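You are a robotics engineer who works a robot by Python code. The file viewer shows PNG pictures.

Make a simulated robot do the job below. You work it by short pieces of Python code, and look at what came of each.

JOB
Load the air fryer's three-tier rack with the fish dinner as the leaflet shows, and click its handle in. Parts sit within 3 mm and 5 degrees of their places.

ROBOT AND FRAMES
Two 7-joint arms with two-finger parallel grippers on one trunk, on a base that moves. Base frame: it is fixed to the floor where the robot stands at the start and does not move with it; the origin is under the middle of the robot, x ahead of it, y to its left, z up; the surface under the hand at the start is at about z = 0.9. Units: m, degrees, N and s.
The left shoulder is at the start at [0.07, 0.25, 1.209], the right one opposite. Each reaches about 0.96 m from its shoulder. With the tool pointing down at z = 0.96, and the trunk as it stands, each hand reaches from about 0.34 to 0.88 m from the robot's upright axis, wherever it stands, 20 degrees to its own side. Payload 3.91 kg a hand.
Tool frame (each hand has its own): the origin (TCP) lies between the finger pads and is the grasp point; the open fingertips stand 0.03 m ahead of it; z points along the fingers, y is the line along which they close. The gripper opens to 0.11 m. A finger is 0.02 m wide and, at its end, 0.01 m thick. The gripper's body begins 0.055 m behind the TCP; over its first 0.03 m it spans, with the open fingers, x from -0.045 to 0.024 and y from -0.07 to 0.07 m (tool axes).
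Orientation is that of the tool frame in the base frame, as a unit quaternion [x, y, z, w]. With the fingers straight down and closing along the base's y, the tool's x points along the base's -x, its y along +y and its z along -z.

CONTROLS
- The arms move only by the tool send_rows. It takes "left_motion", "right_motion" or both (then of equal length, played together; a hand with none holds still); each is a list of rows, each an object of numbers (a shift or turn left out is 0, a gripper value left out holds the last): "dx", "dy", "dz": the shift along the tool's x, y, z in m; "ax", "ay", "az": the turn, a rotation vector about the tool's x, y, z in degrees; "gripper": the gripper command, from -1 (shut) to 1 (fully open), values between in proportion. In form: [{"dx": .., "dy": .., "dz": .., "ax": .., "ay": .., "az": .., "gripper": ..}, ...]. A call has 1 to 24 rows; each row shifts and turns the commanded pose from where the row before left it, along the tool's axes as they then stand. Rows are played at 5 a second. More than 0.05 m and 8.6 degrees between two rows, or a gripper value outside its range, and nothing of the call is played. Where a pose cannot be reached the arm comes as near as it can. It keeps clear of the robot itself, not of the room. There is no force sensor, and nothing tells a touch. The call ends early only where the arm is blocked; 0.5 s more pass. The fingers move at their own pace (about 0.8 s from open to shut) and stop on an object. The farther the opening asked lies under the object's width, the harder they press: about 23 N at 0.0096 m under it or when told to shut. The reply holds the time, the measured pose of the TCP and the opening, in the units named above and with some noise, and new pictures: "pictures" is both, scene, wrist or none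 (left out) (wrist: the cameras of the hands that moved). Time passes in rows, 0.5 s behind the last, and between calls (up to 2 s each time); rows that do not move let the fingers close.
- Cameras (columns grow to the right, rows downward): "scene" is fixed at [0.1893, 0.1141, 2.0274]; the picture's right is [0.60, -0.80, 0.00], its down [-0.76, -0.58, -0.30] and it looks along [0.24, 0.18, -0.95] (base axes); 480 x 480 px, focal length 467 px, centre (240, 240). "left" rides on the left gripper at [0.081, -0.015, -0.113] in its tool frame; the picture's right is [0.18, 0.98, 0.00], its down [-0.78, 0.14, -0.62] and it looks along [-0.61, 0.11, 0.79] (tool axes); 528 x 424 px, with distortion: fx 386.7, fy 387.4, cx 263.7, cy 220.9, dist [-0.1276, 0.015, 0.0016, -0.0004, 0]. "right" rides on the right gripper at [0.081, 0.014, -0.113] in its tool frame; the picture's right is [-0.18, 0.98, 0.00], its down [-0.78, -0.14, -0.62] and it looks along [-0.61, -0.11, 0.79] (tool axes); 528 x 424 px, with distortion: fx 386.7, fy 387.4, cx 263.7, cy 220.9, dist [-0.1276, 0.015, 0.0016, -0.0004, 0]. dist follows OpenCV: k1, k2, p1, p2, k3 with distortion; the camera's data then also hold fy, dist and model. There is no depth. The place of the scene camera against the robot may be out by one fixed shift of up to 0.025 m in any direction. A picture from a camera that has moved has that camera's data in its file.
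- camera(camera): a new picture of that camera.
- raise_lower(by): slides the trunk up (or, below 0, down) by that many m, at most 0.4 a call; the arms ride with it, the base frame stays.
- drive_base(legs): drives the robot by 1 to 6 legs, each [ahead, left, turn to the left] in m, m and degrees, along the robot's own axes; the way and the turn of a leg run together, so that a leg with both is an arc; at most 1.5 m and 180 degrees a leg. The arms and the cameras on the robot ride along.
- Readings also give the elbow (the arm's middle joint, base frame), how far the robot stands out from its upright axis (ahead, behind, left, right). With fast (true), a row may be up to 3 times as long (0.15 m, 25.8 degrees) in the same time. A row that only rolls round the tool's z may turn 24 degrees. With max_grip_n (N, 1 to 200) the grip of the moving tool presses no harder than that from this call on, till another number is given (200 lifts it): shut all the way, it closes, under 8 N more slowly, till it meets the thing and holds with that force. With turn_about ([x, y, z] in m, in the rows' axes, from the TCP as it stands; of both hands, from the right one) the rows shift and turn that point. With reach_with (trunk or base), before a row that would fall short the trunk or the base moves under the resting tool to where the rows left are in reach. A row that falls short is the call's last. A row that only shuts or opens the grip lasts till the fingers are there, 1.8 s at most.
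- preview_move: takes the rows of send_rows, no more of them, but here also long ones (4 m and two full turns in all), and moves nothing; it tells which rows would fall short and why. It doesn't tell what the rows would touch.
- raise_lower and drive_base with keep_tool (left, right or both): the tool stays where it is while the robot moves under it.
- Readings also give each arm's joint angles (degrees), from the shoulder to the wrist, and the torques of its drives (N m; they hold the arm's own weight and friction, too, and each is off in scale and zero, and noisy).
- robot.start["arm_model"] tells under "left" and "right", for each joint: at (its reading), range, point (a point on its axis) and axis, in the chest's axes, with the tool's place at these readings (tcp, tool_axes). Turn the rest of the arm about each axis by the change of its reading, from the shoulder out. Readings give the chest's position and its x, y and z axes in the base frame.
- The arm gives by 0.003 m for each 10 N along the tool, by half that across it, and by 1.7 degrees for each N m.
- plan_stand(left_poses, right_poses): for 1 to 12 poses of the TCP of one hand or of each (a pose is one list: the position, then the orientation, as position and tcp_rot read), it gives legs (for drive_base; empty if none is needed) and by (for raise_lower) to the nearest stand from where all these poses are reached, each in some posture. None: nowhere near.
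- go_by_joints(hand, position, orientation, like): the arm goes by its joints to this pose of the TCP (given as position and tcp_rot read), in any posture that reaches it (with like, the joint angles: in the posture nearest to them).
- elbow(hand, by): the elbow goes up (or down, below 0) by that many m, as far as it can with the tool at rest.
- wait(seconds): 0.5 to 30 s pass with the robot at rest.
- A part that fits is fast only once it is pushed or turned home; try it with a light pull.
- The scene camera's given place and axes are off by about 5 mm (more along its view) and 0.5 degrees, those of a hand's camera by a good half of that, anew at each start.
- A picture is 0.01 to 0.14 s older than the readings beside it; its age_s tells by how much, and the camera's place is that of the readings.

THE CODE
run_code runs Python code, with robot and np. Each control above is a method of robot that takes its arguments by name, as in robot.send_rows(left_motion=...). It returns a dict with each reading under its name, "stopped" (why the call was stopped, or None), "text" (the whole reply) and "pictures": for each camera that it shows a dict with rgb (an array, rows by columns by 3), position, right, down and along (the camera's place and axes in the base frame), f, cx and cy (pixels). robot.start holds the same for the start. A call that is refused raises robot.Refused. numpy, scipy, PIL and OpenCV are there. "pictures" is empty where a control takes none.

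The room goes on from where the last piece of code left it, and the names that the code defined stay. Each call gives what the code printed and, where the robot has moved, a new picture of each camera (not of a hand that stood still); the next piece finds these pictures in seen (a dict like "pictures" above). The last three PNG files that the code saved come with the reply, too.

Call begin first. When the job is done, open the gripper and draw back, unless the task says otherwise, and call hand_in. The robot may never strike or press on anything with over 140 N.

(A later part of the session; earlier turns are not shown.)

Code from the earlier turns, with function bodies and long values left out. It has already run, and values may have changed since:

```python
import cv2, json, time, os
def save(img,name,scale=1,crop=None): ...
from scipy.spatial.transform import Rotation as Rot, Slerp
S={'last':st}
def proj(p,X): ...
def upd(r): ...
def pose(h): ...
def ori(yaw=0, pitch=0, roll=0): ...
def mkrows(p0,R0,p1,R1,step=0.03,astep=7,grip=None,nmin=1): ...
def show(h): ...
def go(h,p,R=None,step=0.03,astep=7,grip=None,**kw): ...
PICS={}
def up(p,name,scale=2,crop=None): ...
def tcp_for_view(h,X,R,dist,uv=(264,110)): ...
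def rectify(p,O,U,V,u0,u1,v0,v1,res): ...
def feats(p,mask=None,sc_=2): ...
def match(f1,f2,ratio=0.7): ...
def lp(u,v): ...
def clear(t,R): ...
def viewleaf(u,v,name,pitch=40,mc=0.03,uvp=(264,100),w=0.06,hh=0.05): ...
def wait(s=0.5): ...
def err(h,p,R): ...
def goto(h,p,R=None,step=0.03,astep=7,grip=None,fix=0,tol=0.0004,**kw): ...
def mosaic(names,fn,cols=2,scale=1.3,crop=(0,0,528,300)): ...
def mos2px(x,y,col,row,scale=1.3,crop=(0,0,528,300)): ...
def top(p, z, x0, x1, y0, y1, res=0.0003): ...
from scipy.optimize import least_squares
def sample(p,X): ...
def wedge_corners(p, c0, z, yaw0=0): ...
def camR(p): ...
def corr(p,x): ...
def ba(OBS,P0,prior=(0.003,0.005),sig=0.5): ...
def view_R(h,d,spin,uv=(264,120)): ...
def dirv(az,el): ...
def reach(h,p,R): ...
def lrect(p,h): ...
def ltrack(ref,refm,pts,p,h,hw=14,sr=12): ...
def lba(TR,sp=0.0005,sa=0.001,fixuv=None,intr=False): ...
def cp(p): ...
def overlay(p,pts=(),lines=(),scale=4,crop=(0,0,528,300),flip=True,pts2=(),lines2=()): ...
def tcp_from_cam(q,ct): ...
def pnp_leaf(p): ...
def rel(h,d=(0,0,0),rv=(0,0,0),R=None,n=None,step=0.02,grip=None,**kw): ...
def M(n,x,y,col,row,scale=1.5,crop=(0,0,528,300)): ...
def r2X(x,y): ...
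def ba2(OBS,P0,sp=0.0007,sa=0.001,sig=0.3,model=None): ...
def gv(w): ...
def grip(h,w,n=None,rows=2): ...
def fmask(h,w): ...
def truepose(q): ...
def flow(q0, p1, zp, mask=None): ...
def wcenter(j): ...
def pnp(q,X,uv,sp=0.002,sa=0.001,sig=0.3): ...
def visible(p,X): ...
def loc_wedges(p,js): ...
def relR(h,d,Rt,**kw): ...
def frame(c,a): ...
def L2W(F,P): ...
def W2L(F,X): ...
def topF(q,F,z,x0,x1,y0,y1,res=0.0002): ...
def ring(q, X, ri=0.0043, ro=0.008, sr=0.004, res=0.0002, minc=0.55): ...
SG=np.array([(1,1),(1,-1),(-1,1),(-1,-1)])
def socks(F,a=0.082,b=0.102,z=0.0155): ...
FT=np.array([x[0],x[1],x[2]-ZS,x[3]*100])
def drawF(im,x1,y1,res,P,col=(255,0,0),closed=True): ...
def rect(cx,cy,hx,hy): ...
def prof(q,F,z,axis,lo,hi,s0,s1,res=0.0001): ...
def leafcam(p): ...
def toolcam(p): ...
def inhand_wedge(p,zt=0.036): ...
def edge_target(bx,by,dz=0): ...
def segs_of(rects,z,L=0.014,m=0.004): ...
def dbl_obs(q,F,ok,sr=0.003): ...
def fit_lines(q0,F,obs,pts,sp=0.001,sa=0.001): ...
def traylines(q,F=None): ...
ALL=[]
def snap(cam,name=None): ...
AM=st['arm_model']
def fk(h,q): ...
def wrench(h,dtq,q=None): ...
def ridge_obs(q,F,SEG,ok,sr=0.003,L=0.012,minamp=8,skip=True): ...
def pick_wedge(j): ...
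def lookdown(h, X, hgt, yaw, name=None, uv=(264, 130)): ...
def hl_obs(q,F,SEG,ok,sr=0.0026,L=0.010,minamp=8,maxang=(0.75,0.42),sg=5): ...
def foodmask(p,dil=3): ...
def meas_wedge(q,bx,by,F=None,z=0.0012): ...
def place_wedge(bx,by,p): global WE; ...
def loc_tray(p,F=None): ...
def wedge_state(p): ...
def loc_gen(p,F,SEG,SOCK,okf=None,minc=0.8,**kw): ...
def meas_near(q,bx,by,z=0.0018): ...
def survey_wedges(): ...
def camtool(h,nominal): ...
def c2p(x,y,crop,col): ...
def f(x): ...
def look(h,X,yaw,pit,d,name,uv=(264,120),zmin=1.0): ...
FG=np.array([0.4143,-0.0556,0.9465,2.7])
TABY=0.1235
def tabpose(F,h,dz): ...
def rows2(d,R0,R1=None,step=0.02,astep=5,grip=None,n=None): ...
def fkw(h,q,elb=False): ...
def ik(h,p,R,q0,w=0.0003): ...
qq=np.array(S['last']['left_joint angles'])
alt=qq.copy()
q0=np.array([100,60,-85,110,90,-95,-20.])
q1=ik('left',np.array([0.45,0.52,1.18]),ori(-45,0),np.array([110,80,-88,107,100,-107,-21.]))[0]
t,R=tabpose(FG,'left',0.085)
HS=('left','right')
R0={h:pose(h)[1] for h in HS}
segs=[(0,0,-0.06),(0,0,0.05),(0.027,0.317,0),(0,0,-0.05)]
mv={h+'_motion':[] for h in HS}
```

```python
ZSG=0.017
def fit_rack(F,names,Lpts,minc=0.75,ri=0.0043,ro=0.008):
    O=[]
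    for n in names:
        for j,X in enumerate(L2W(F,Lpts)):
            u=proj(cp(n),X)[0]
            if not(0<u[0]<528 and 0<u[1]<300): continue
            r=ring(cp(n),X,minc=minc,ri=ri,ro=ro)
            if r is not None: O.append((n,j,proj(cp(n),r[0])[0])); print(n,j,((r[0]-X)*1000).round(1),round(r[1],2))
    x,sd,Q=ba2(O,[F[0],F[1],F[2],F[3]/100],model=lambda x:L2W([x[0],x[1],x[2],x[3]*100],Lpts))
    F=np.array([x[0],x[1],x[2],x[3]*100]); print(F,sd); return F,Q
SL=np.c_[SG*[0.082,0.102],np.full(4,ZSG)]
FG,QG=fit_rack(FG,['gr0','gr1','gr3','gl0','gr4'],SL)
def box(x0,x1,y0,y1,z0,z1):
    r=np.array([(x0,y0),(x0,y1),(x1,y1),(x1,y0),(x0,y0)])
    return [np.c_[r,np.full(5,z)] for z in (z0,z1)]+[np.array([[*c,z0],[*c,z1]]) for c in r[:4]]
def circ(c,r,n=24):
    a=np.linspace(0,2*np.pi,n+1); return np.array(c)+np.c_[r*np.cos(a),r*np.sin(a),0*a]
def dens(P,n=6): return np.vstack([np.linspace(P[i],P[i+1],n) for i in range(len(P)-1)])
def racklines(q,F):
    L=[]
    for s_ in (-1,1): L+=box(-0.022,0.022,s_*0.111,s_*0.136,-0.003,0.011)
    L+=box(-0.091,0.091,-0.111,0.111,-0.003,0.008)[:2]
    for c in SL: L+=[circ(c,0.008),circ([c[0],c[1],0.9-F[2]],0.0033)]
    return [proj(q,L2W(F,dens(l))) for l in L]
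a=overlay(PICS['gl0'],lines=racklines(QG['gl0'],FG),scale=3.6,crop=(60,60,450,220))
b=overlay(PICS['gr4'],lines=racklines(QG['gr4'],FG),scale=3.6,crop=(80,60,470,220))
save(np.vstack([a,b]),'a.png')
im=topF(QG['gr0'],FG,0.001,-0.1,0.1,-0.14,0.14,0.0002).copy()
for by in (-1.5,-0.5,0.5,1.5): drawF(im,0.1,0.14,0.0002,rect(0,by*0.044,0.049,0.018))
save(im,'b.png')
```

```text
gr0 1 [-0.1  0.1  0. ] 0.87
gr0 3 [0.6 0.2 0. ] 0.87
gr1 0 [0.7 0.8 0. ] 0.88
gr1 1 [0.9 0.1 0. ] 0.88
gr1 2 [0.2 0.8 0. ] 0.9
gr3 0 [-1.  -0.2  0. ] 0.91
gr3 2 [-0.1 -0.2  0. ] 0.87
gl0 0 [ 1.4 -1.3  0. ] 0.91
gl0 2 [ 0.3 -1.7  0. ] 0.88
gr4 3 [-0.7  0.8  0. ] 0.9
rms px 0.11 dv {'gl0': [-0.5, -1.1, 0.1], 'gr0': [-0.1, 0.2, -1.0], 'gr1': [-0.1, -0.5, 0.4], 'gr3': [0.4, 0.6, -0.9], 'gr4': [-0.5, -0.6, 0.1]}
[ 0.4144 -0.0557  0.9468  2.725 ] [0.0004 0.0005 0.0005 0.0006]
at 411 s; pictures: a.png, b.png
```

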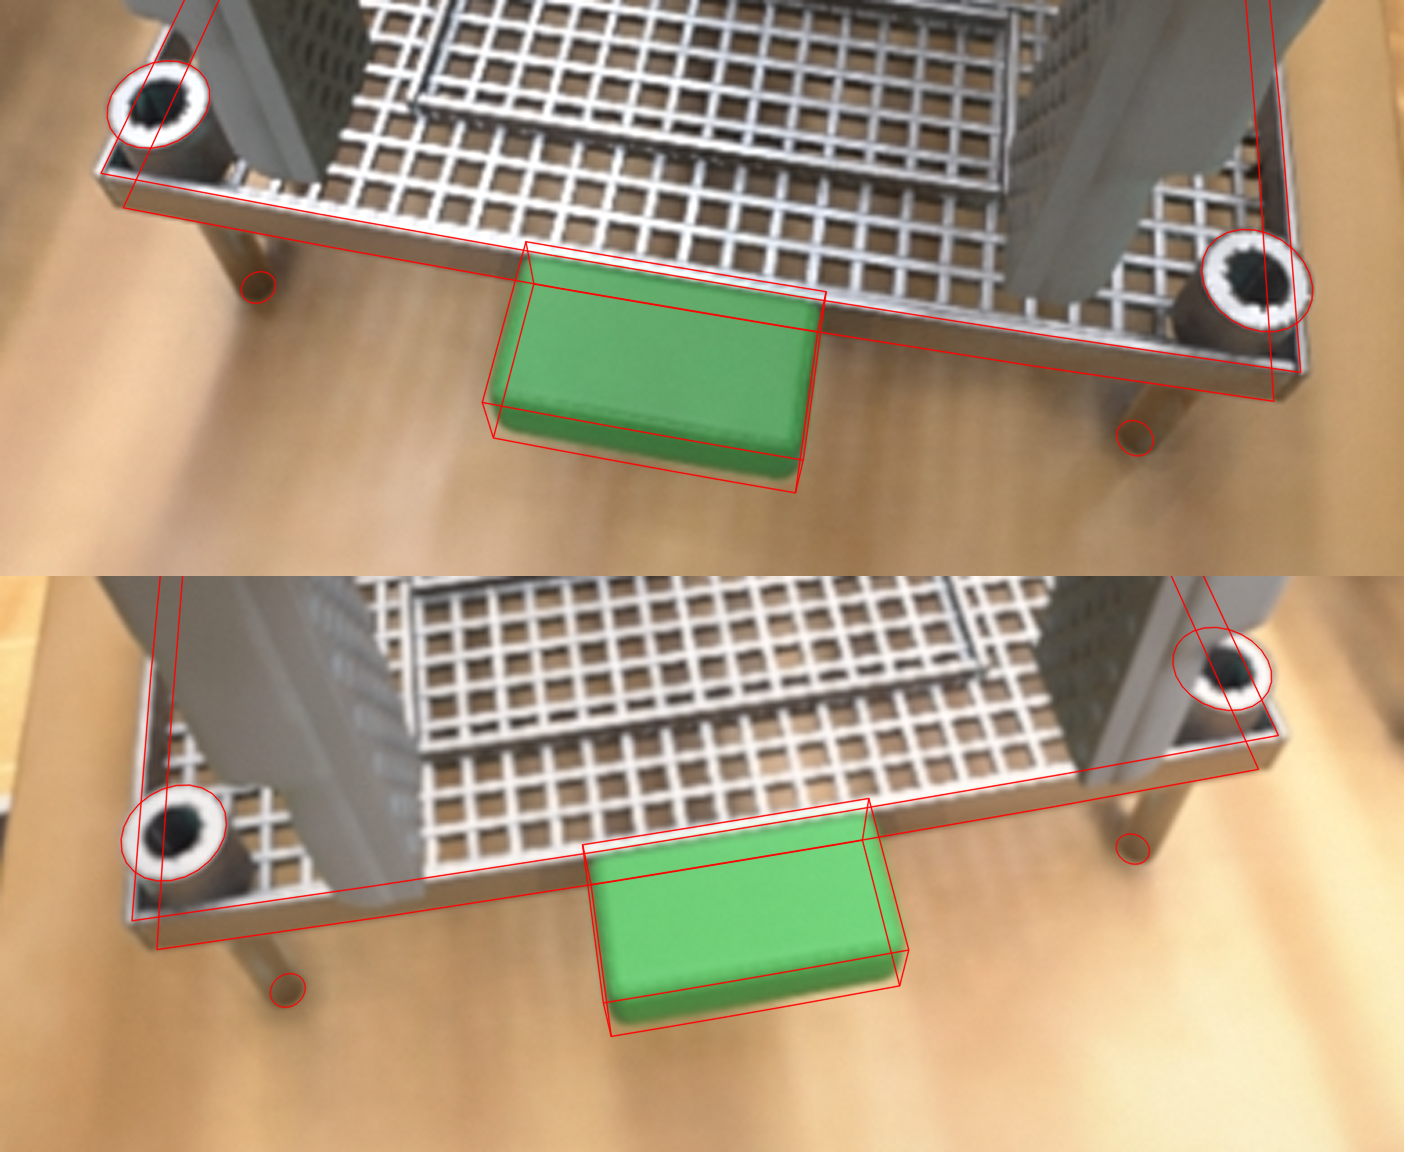

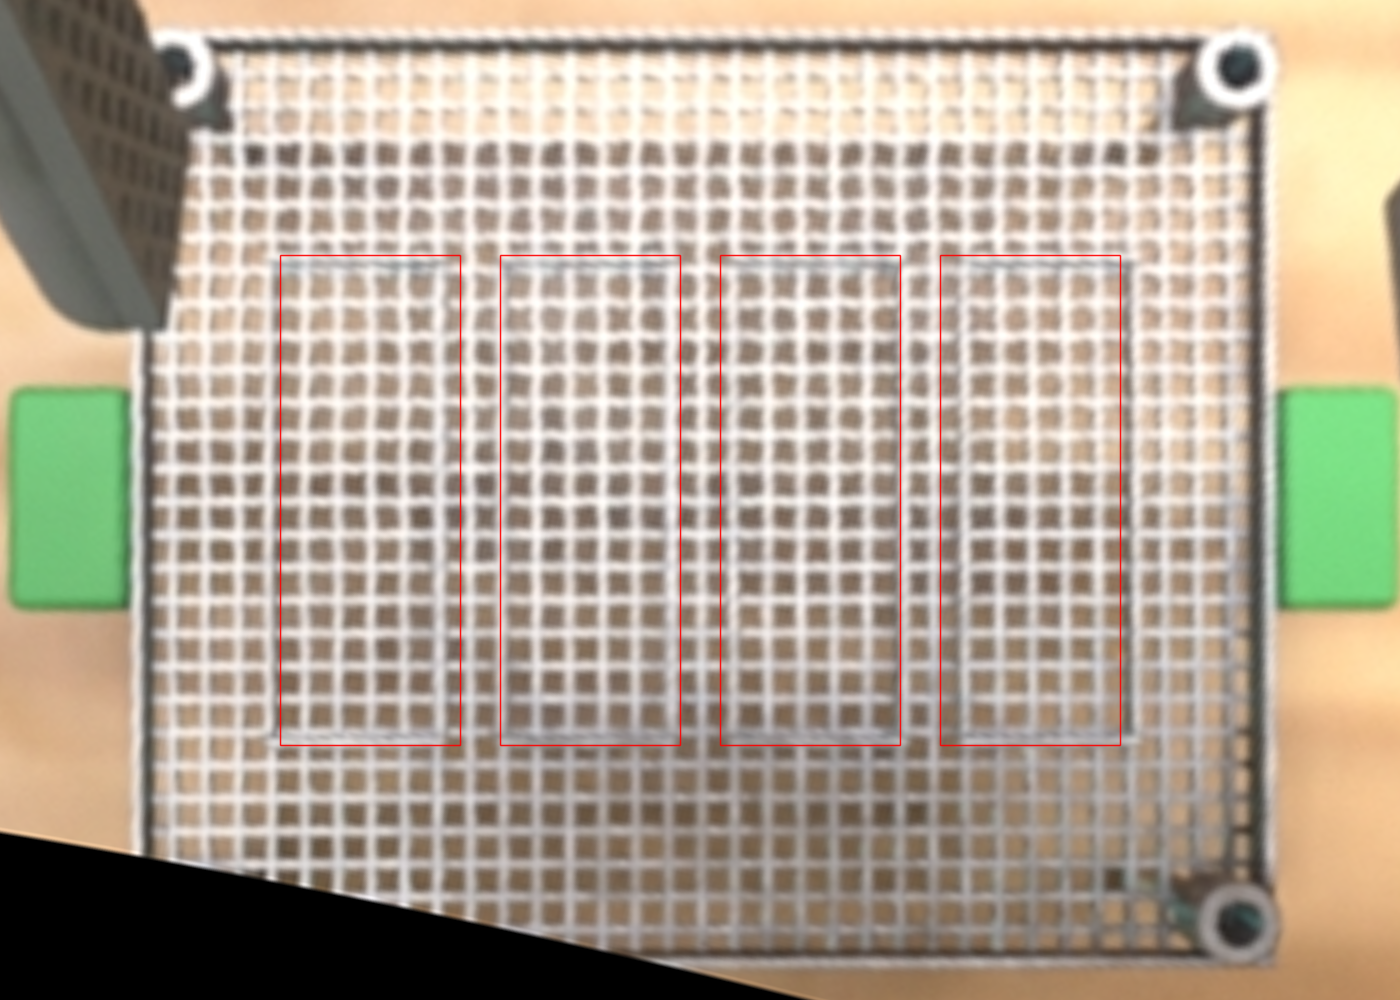

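```python
TABY=0.1255
def loc_rings(p,SOCK,minc=0.8,sp=0.0008,**kw):
    q0=cp(p); pts=[]
    for X in SOCK:
        u=proj(q0,X)[0]
        if 0<u[0]<528 and 0<u[1]<300:
            r=ring(q0,X,minc=minc,**kw)
            if r is not None: pts.append((X,proj(q0,r[0])[0]))
    return fit_lines(q0,FT,[],pts,sp=sp)
def both(d,R1=None,step=0.02,grip=None,n=None,R0=None,**kw):
    R0=R0 or {h:pose(h)[1] for h in d}
    m=rows2(d,R0,R1,step=step,grip=grip,n=n); r=None
    N=len(next(iter(m.values())))
    for i in range(0,N,24):
        r=upd(robot.send_rows(**{k:v[i:i+24] for k,v in m.items()},**kw))
        if r.get('stopped') or 'out of reach' in r['text']: raise RuntimeError(r['text'])
    return r
def approach_tabs(F,SOCK,dzs,w=0.066):
    for dz in dzs+[None]:
        d={};R1={}
        for h in HS:
            p=snap(h); q=loc_rings(p,SOCK); tp,tR=truepose(q); t,R1[h]=tabpose(F,h,dz or 0.02)
            d[h]=t-tp; print(h,q['info'],'at',(W2L(F,tp)*1000).round(1),'rot',np.degrees((tR*R1[h].inv()).as_rotvec()).round(2))
        if dz is None: break
        both(d,R1,grip=gv(w),step=0.012); wait()
approach_tabs(FG,L2W(FG,SL),[0.05,0.02])
mosaic(ALL[-2:],'a.png',2,1.5)
```

```text
left lines 0x 0y rings 2 med 0.24 shift [-0.5 -1.2  0.1] at [ -1.1 121.3  85.1] rot [ 0.33 -0.05  0.24]
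right lines 0x 0y rings 1 med 0.08 shift [-0.5 -0.6  0.1] at [  -0.2 -128.4   85.9] rot [-0.2  -0.01  0.05]
left lines 0x 0y rings 2 med 0.21 shift [-1.  1.  1.] at [ -0.7 124.6  51.4] rot [-0.24 -0.06  0.23]
right lines 0x 0y rings 2 med 0.23 shift [-0.3 -0.8  0.2] at [  -0.6 -121.7   47.7] rot [ 0.54 -0.03  0.06]
left lines 0x 0y rings 1 med 0.06 shift [-0.3 -1.1  0.2] at [ -1.2 125.2  18.7] rot [ 0.18  0.39 -0.32]
right lines 0x 0y rings 1 med 0.04 shift [-0.8 -0.   0.3] at [   0.4 -125.6   21.2] rot [-0.27  0.17 -0.35]
at 416 s; pictures: scene, right, left, a.png
```

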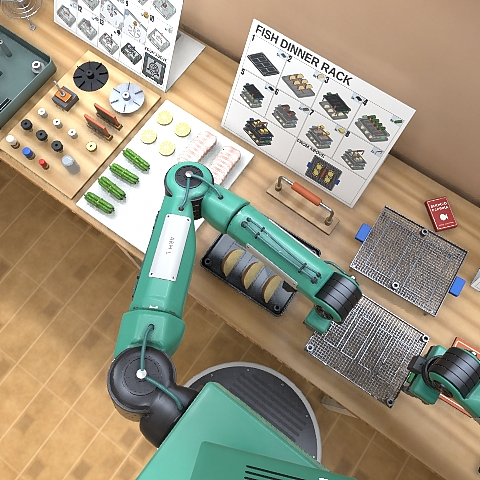

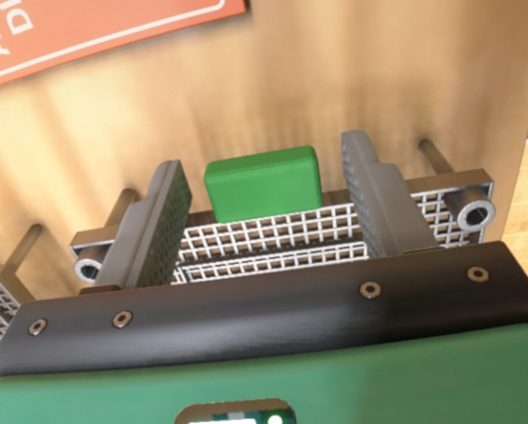

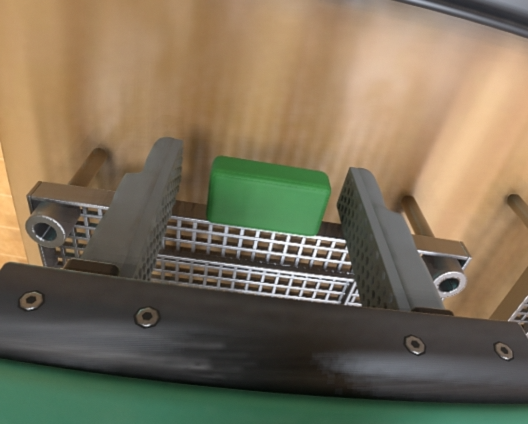

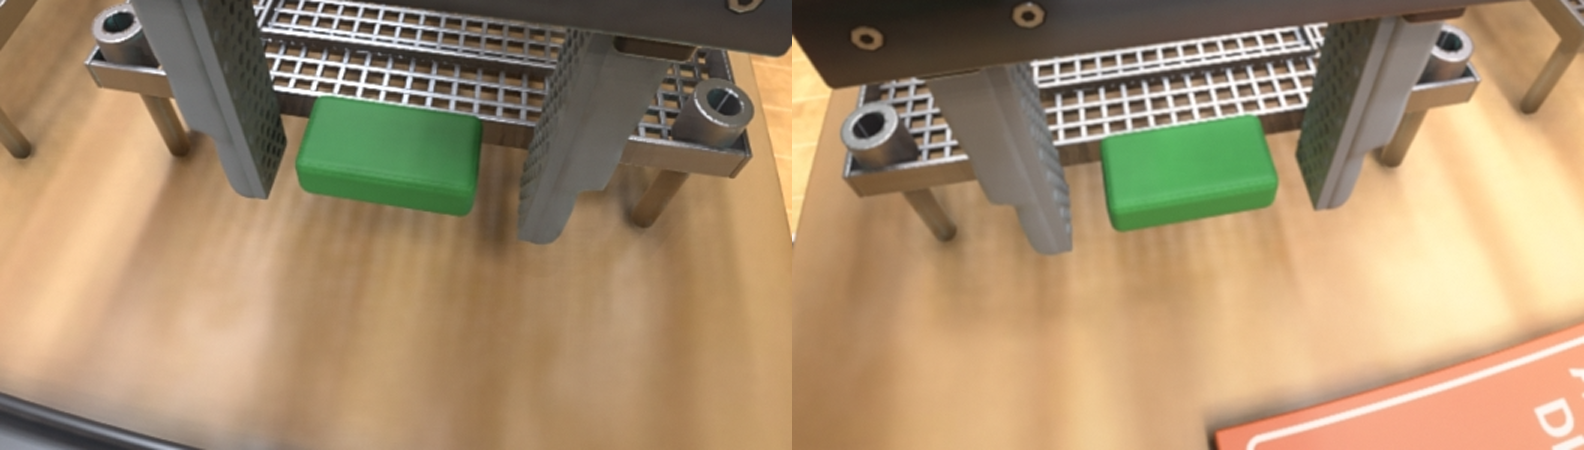

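```python
both({'left':(0.001,0,0.001),'right':(0,0,-0.0005)}); 
both({h:(0,0,0) for h in HS},grip=gv(0.047),n=3)
both({h:(0,0,0) for h in HS},grip=-1,n=4,max_grip_n=30); wait()
for h in HS: show(h)
assert all(0.039<S['last'][h+'_gripper_width']<0.046 for h in HS)
G1={h:snap(h,'g1'+h) for h in HS}
for h in HS:
    q=loc_rings(G1[h],L2W(FG,SL)); print(q['info'],(W2L(FG,truepose(q)[0])*1000).round(1),G1[h]['tq'])
both({h:(0,0,0.045) for h in HS},step=0.005); wait()
G2={h:snap(h,'g2'+h) for h in HS}
for h in HS: show(h); print(G2[h]['tq'])
mosaic([G1['left'],G1['right'],G2['left'],G2['right']],'a.png',2,1.5)
```

```text
left p [0.4084 0.0679 0.9681] yaw,pitch,roll [-87.57  -0.17  -0.32] w 0.0439 q [74.9, 30.9, -85.7, 125.9, 77.6, -94.9, 6.5]
right p [ 0.4207 -0.1801  0.9671] yaw,pitch,roll [92.51 -0.16  0.33] w 0.0436 q [79.3, 49.3, -90.0, 130.2, 79.6, -88.6, -11.4]
lines 0x 0y rings 1 med 0.03 shift [-0.1  0.3  0. ] [ -0.1 125.1  20.4] [17.98, -0.66, 8.74, 1.97, 0.06, -0.02, 0.01]
lines 0x 0y rings 2 med 0.24 shift [-0.1 -0.3 -0.6] [   0.1 -124.4   19.7] [23.05, 1.59, 8.51, 2.14, -0.44, 0.23, 0.19]
left p [0.4092 0.069  1.0136] yaw,pitch,roll [-87.73  -0.25  -0.4 ] w 0.0439 q [78.6, 30.5, -81.7, 126.6, 83.7, -97.9, 7.4]
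[18.57, 0.54, 8.53, 1.15, -0.05, -0.67, 0.1]
right p [ 0.4204 -0.1798  1.0123] yaw,pitch,roll [92.27 -0.15  0.49] w 0.0436 q [83.2, 49.6, -86.3, 131.3, 86.0, -92.0, -10.8]
[23.18, 3.14, 7.85, 1.36, -0.51, -1.03, 0.13]
at 423 s; pictures: scene, right, left, a.png
```

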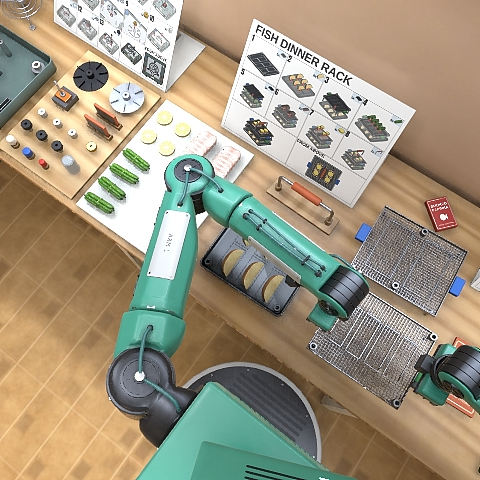

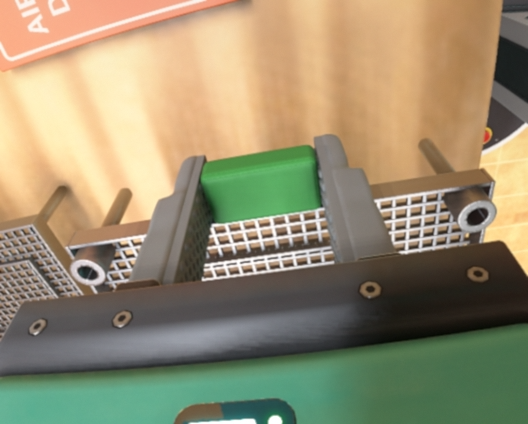

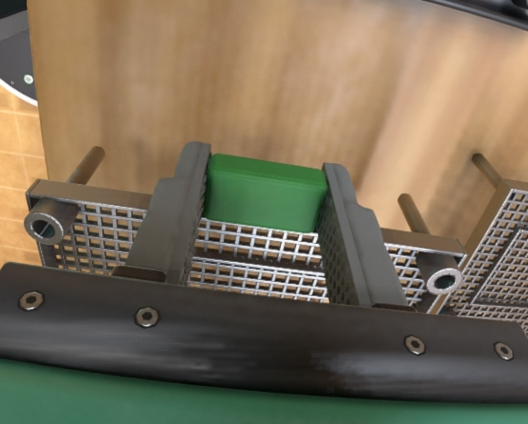

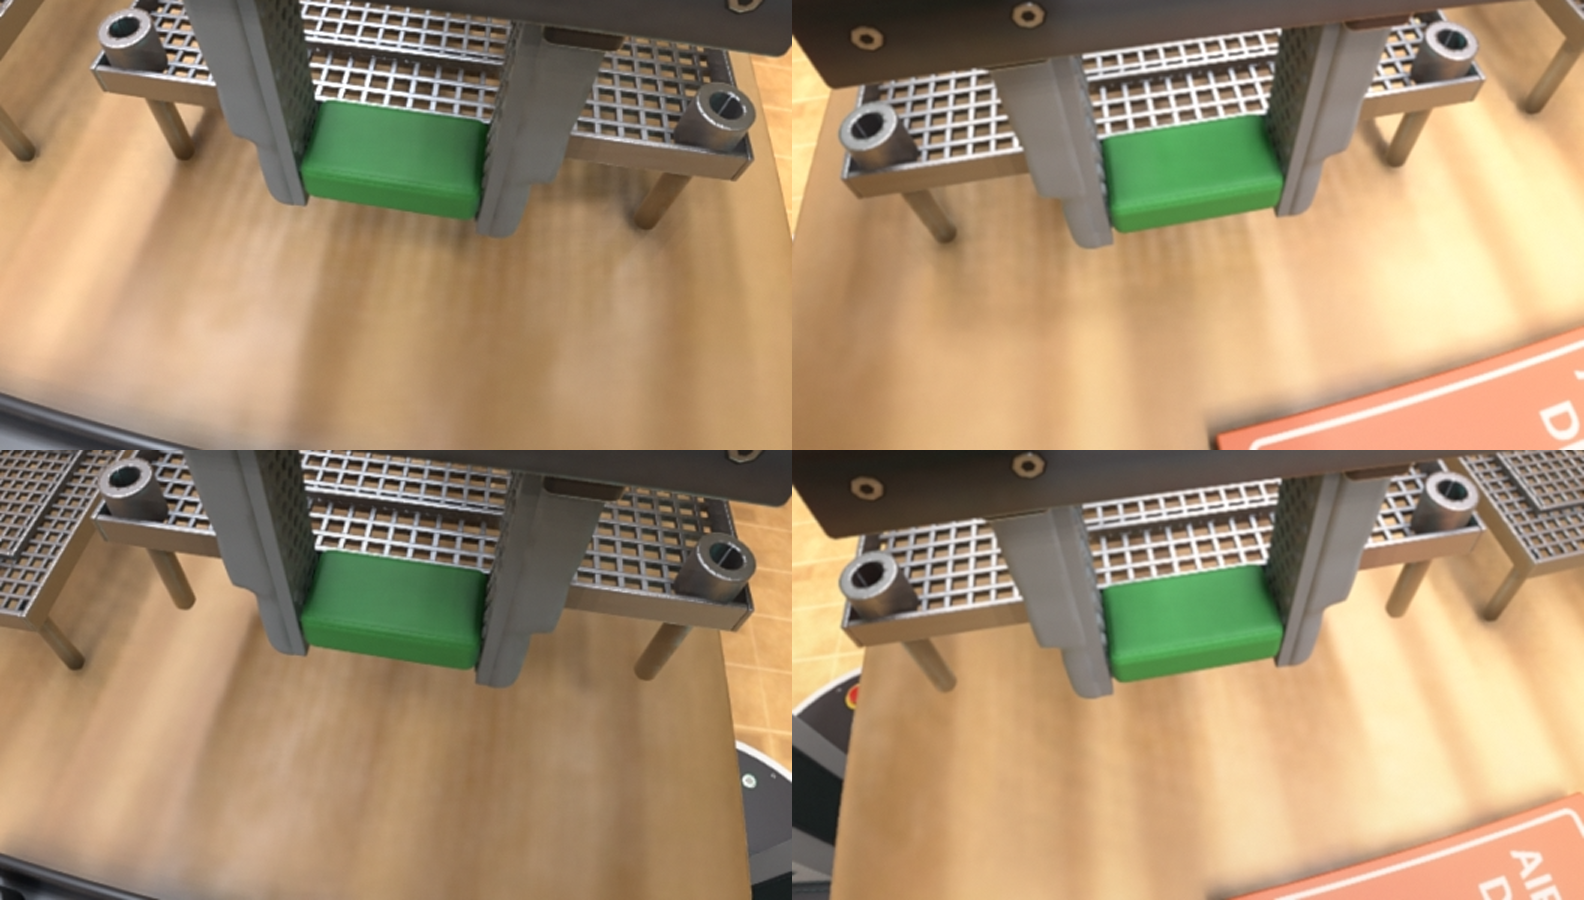

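```python
def handrep():
    a,b=pose('left')[0],pose('right')[0]
    print('mid',((a+b)/2),'span',(a-b),round(np.linalg.norm(a-b),4),'w',[S['last'][h+'_gripper_width'] for h in HS],[S['last'][h+'_joint torques'][4:] for h in HS])
handrep()
for k in range(3):
    mid=(pose('left')[0]+pose('right')[0])/2
    d=(np.array([FT[0],FT[1],1.012])-mid)/(3-k)
    both({h:d for h in HS},step=0.012); wait(); handrep()
G3={h:snap(h,'g3'+h) for h in HS}
mosaic([G3['left'],G3['right']],'a.png',1,2.5,(0,0,528,280))
```

```text
mid [ 0.4148 -0.0554  1.013 ] span [-0.0112  0.2488  0.0013] 0.2491 w [0.0439, 0.0436] [[-0.05, -0.67, 0.1], [-0.51, -1.03, 0.13]]
mid [0.4237 0.051  1.0124] span [-0.0105  0.2482  0.0026] 0.2484 w [0.0439, 0.0436] [[0.22, -0.53, -0.13], [-0.76, -0.57, 0.14]]
mid [0.434  0.1568 1.0124] span [-0.0101  0.247   0.0007] 0.2472 w [0.0439, 0.0436] [[-0.12, 0.01, 0.22], [-0.23, -0.07, 0.06]]
mid [0.4397 0.2624 1.0109] span [-0.0114  0.246   0.0008] 0.2463 w [0.0439, 0.0436] [[-1.12, -0.73, 0.15], [0.11, -1.79, 0.02]]
at 432 s; pictures: scene, right, left, a.png
```

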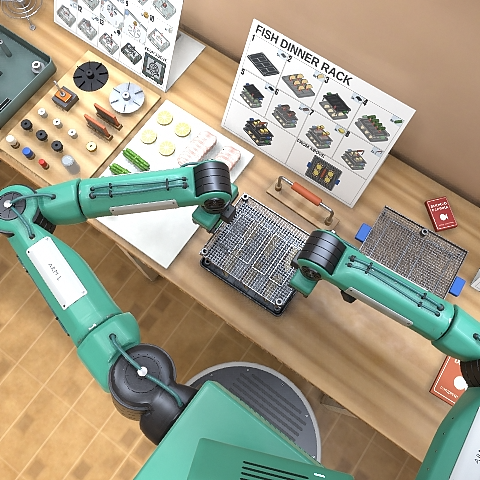

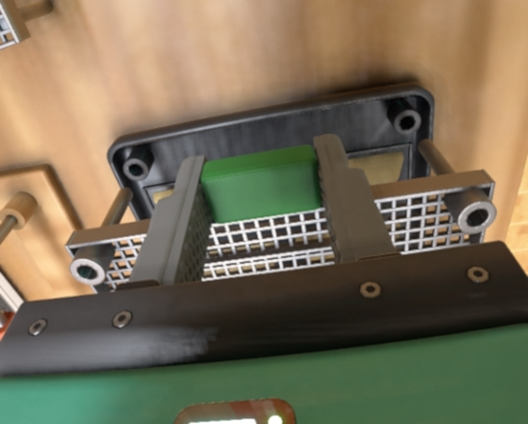

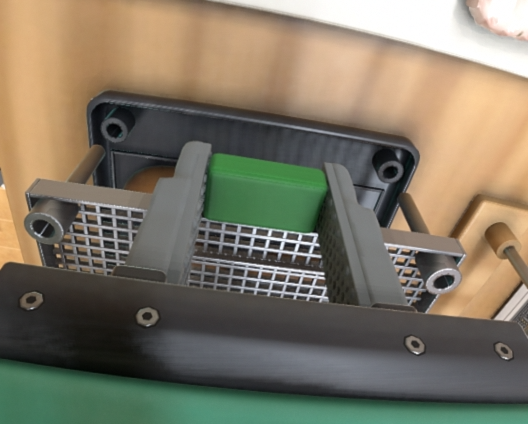

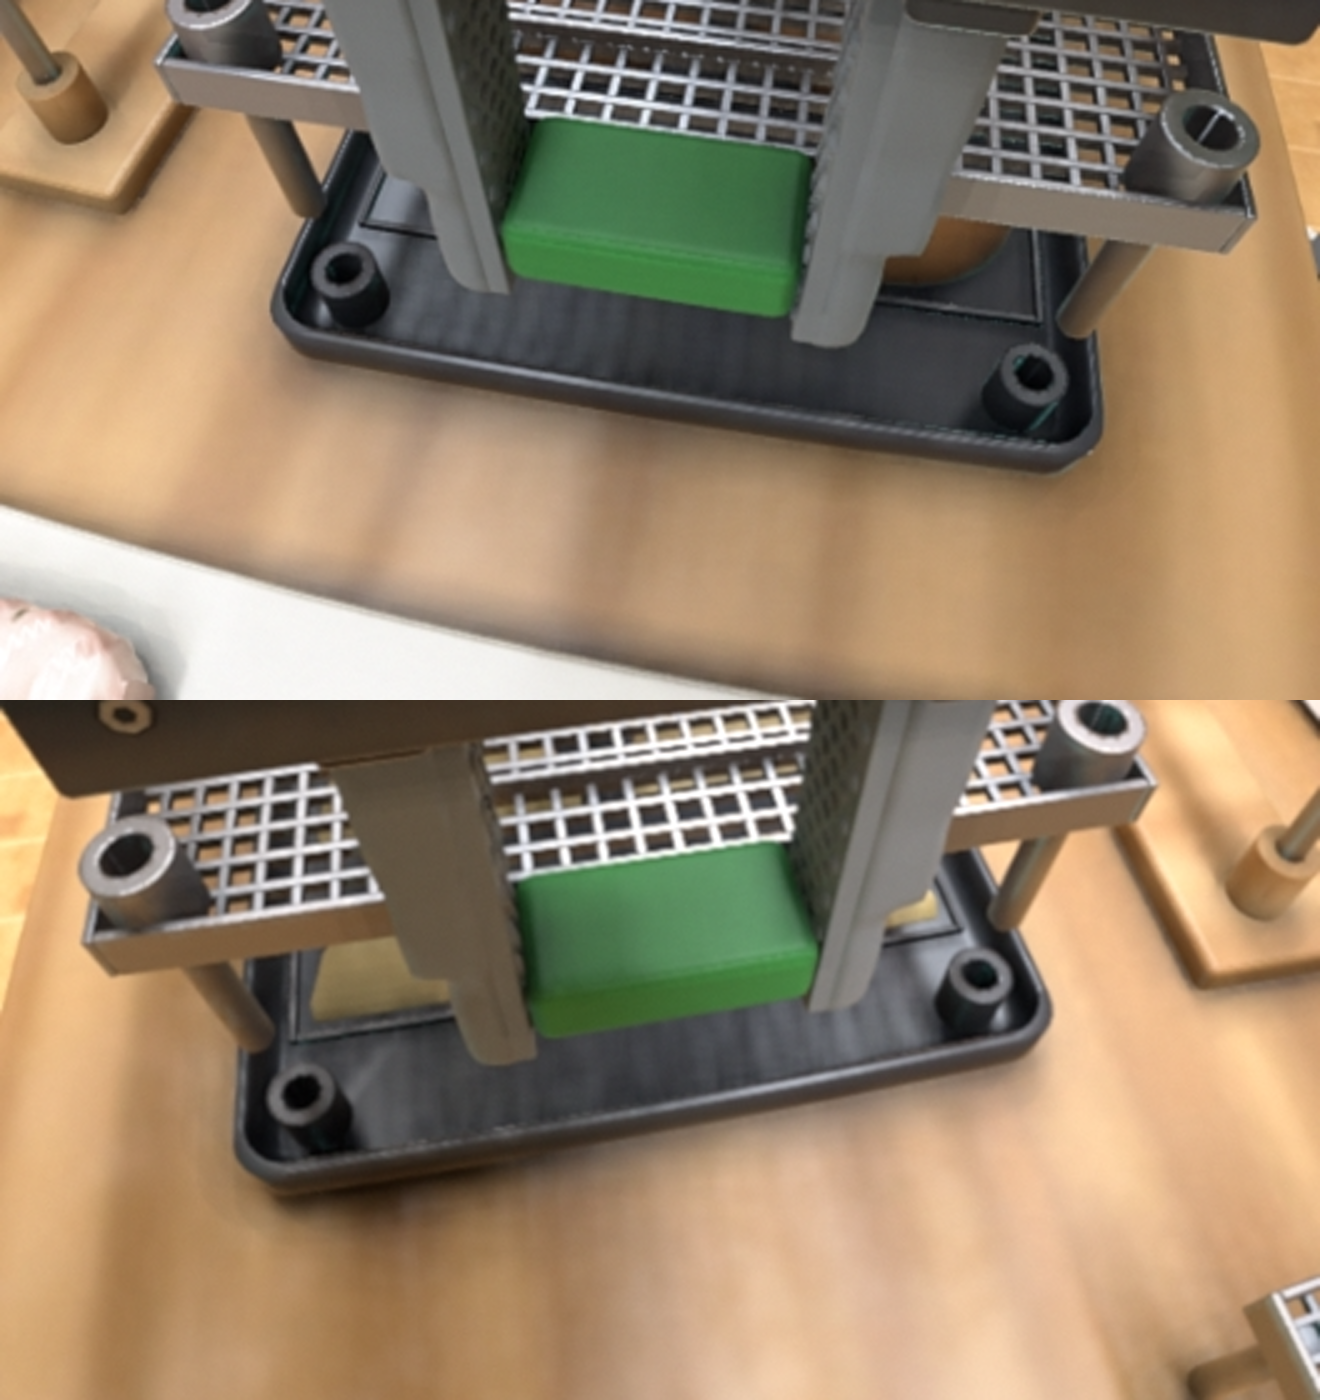

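```python
both({'left':(0,0.001,0),'right':(0,-0.001,0)}); wait(); handrep()
def T6(x,P): return Rot.from_rotvec(x[3:]).apply(P)+x[:3]
def leg_fit(q,A,B,r=0.0033,frac=0.45,sr=5):
    # A tip centre, B top of the leg; returns pixel of the tip centre by matching the silhouette
    ax=(B-A)/np.linalg.norm(B-A); v=A-q['position']; n1=np.cross(ax,v); n1/=np.linalg.norm(n1); n2=np.cross(ax,n1)
    if n2@v>0: n2=-n2
    ts=np.linspace(0.002,frac*np.linalg.norm(B-A),14); an=np.linspace(-1.3,1.3,14)
    P=np.vstack([A+s_*r*n1+ts[:,None]*ax for s_ in (-1,1)]+[A+r*(np.cos(an)[:,None]*n2+np.sin(an)[:,None]*n1)])
    N3=np.vstack([np.tile(s_*n1,(14,1)) for s_ in (-1,1)]+[np.cos(an)[:,None]*n2+np.sin(an)[:,None]*n1-0.0*ax])
    u=proj(q,P); tg=np.vstack([np.gradient(u[i:i+14],axis=0) for i in (0,14,28)]); nn=np.c_[tg[:,1],-tg[:,0]]; nn/=np.linalg.norm(nn,axis=1,keepdims=True)
    im=cv2.GaussianBlur(q['rgb'].astype(np.float32),(0,0),0.6); gx=cv2.Sobel(im,-1,1,0,ksize=1); gy=cv2.Sobel(im,-1,0,1,ksize=1)
    g=np.arange(-sr,sr+0.01,0.2); D=np.stack(np.meshgrid(g,g,indexing='ij'),-1).reshape(-1,2)
    U=(u[None]+D[:,None]).astype(np.float32)
    G=cv2.remap(gx,U[...,0],U[...,1],cv2.INTER_LINEAR)*nn[None,:,:1]+cv2.remap(gy,U[...,0],U[...,1],cv2.INTER_LINEAR)*nn[None,:,1:]
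    sc_=np.sqrt(np.linalg.norm(G,axis=-1)).mean(1); k=sc_.argmax()
    return proj(q,A)[0]+D[k],u+D[k]
def rack_state(P,Fb,SB,TOPL,LEGZ,x0=None,draw=True,legs=True,minc=0.7):
    # P: pictures by hand; Fb: frame of the level below; SB: its 4 socket tops (world); TOPL: ring features on the held rack (local)
    Q0={h:cp(P[h]) for h in HS}; ob=[]
    for h in HS:
        for j in ((0,2) if h=='left' else (1,3)):
            r=ring(Q0[h],SB[j],minc=minc)
            if r is not None: ob.append((h,'b',SB[j],proj(Q0[h],r[0])[0]))
    if x0 is None:
        a,b=truepose(Q0['left'])[0],truepose(Q0['right'])[0]; d=a-b
        x0=np.r_[(a+b)/2-[0,0,0.02],0,0,np.arctan2(-d[0],d[1])]
    LEG=np.c_[SG*[0.082,0.102],np.full(4,LEGZ)]
    def solve(ob,x):
        def f(x):
            Q={'left':corr(Q0['left'],x[6:12]),'right':corr(Q0['right'],x[12:18])}
            r=[(proj(Q[h],X if k=='b' else T6(x[:6],X))[0]-uv)/(0.5 if k=='l' else 0.3) for h,k,X,uv in ob]
            return np.r_[np.concatenate(r),x[6:9]/0.0015,x[9:12]/0.004,x[12:15]/0.0015,x[15:18]/0.004,(x[:3]-x0[:3])/0.003,x[3:5]/0.02]
        s=least_squares(f,x,x_scale=0.001,loss='soft_l1'); x=s.x
        return x,{'left':corr(Q0['left'],x[6:12]),'right':corr(Q0['right'],x[12:18])},s
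    x=np.r_[x0,np.zeros(12)]; Q=Q0
    for h in HS:
        for X in TOPL:
            Wp=T6(x[:6],X); u=proj(Q[h],Wp)[0]
            if not(0<u[0]<528 and 0<u[1]<300): continue
            r=ring(Q[h],Wp,minc=0.6,sr=0.006)
            if r is not None: ob.append((h,'t',X,proj(Q[h],r[0])[0]))
    x,Q,s=solve(ob,x); sil={h:[] for h in HS}
    if legs:
        for h in HS:
            for j in ((0,2) if h=='left' else (1,3)):
                A=T6(x[:6],LEG[j]); B=T6(x[:6],LEG[j]*[1,1,0]); uv,u=leg_fit(Q[h],A,B); ob.append((h,'l',LEG[j],uv)); sil[h]+=list(u)
        x,Q,s=solve(ob,x)
    e=W2L([0,0,0,Fb[3]],T6(x[:6],LEG)-SB)
    print(''.join(o[0][0]+o[1]+' ' for o in ob),'res',np.abs(s.fun[:2*len(ob)]).max().round(1),'cam shifts',(x[6:9]*1000).round(1),(x[12:15]*1000).round(1),'tilt',np.degrees(x[3:5]).round(2))
    print('leg - socket mm',(e*1000).round(1).tolist())
    if draw:
        ims=[]
        for h in HS:
            for j in ((0,2) if h=='left' else (1,3)):
                A=T6(x[:6],LEG[j]); c=proj(Q[h],(A+SB[j])/2)[0].astype(int); c=np.clip(c,45,[483,379])
                ims.append(overlay(P[h],lines=[proj(Q[h],circ(SB[j],0.0043)),proj(Q[h],circ([A[0],A[1],SB[j][2]],0.0033))],lines2=[proj(Q[h],circ(A,0.0033))],scale=7,crop=(c[0]-45,c[1]-40,c[0]+45,c[1]+40)))
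        save(np.vstack([np.hstack(ims[:2]),np.hstack(ims[2:])]),'legs.png')
    return x[:6],e,Q
LEGZ=0.9-FG[2]
P={h:snap(h) for h in HS}
xr,e,Q=rack_state(P,FT,socks(FT),SL,LEGZ)
```

```text
mid [0.4399 0.2631 1.0113] span [-0.0107  0.248   0.001 ] 0.2482 w [0.0439, 0.0436] [[-1.3, -0.98, 0.19], [0.1, -1.93, 0.08]]
lb lb rb rb lt lt rt rt ll ll rl rl  res 2.5 cam shifts [0.6 0.1 0.3] [-1.3 -0.1 -0.9] tilt [-0.   -0.09]
leg - socket mm [[0.8, -1.1, 24.9], [-1.7, -1.1, 24.9], [0.8, 0.8, 24.7], [-1.7, 0.9, 24.7]]
at 433 s; pictures: scene, legs.png
```

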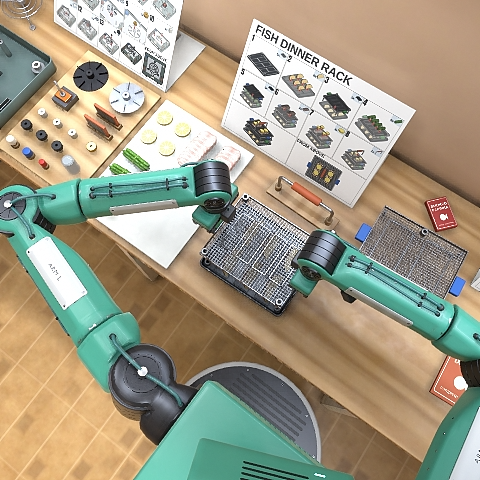

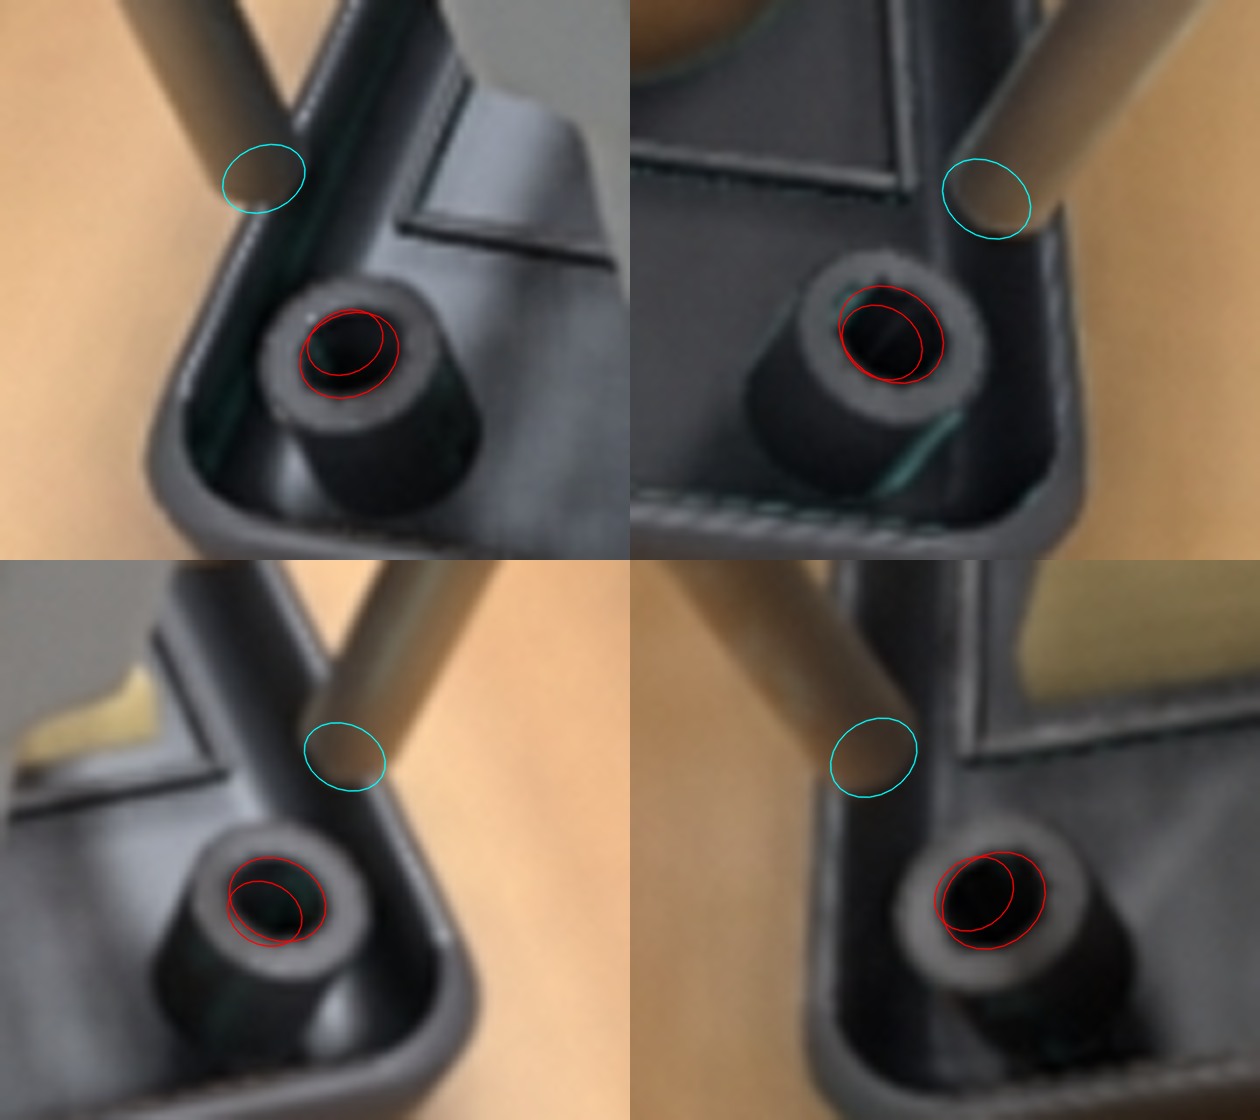

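```python
TQ0={'left':np.array([-0.04,-0.14,0.04]),'right':np.array([-0.42,-0.08,0.15])}
def latforce(h,tq=None,q=None):
    q=q or S['last'][h+'_joint angles']; tq=np.array(tq or S['last'][h+'_joint torques'])
    tcp,J=fk(h,q); A=J[3:,4:].T   # wrist axes
    M=-np.linalg.solve(A,tq[4:]-TQ0[h])  # moment on the hand about the wrist centre
    return np.array([-M[1],M[0]])/0.205,M[2]
for n in ('gl0','gr4','g1left','g1right','g2left','g2right','g3left','g3right'):
    p=PICS[n]; print(n,p['tq'][4:],latforce(p['hand'],p['tq'],p['q']))
for h in HS: print(h,latforce(h))
```

```text
gl0 [-0.05, -0.15, 0.06] (array([-0.0399, -0.0442]), np.float64(-0.020008881299818253))
gr4 [-0.41, -0.13, 0.19] (array([0.0934, 0.2313]), np.float64(0.040355581971551736))
g1left [0.06, -0.02, 0.01] (array([0.5177, 0.5505]), np.float64(0.029419462700013388))
g1right [-0.44, 0.23, 0.19] (array([-0.3366, -1.4778]), np.float64(0.04002186520858159))
g2left [-0.05, -0.67, 0.1] (array([-0.2339, -2.5747]), np.float64(-0.060114052184336485))
g2right [-0.51, -1.03, 0.13] (array([0.2466, 4.6485]), np.float64(-0.022327400029924144))
g3left [-1.12, -0.73, 0.15] (array([-1.8345, -5.6971]), np.float64(-0.11418861725748261))
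g3right [0.11, -1.79, 0.02] (array([1.4656, 8.5977]), np.float64(-0.12397725019559662))
left (array([-1.6159, -7.1856]), np.float64(-0.1532636271588155))
right (array([1.3552, 9.2714]), np.float64(-0.06336366821295951))
at 433 s; pictures: none, as the robot has not moved
```

```python
def rack_move(e,dz,Fb,relax=True,gain=1.0,step=0.005):
    # e: leg errors in the frame of the level below; move so that they vanish and the tips stand dz above the socket tops
    f={h:latforce(h) for h in HS}; ten=(f['right'][0][1]-f['left'][0][1])/2
    sp=np.clip(ten*0.00013,-0.0015,0.0015) if relax and abs(ten)>3 else 0
    eL=e[[0,2]].mean(0); eR=e[[1,3]].mean(0); m=(eL+eR)/2; hd=(eL-eR)/2*TABY/0.102
    d={'left':-(m+hd*[1,0,1])*[gain,gain,1]+[0,-sp,dz],'right':-(m-hd*[1,0,1])*[gain,gain,1]+[0,sp,dz]}
    d={h:L2W([0,0,0,Fb[3]],d[h]) for h in HS}
    dyaw=hd[0]/TABY*gain; dp=((e[0,2]+e[1,2])-(e[2,2]+e[3,2]))/2/0.164
    dR=Rot.from_rotvec([0,dp if abs(dp)>0.003 else 0,dyaw])
    R0={h:pose(h)[1] for h in HS}
    both(d,{h:dR*R0[h] for h in HS},step=step,R0=R0); wait()
    print('moved',{h:(d[h]*1000).round(1).tolist() for h in HS},'force',[np.round(latforce(h)[0],1).tolist() for h in HS])
_leg_fit=leg_fit
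def leg_fit(q,A,B): return _leg_fit(q,A,B,r=0.0035)
LEGZ=-0.046
rack_move(e,0.008,FT)
P={h:snap(h) for h in HS}; xr,e,Q=rack_state(P,FT,socks(FT),SL,LEGZ); print([P[h]['tq'] for h in HS])
```

```text
moved {'left': [-1.0, -1.0, -16.8], 'right': [1.9, 1.3, -16.8]} force [[-0.6, -2.5], [0.9, 3.8]]
lb lt lt rt rt ll ll rl rl  res 2.7 cam shifts [ 0.9 -0.6  0.1] [-0.7 -0.4 -0.3] tilt [0.27 0.37]
leg - socket mm [[0.1, -0.1, 7.9], [0.6, -0.1, 6.9], [0.1, -0.5, 9.0], [0.6, -0.5, 8.0]]
[[11.58, 3.47, 8.97, 0.53, -0.49, -0.43, 0.08], [29.65, 0.34, 9.68, 1.94, -0.15, -0.83, 0.14]]
at 434 s; pictures: scene, right, left, legs.png
```

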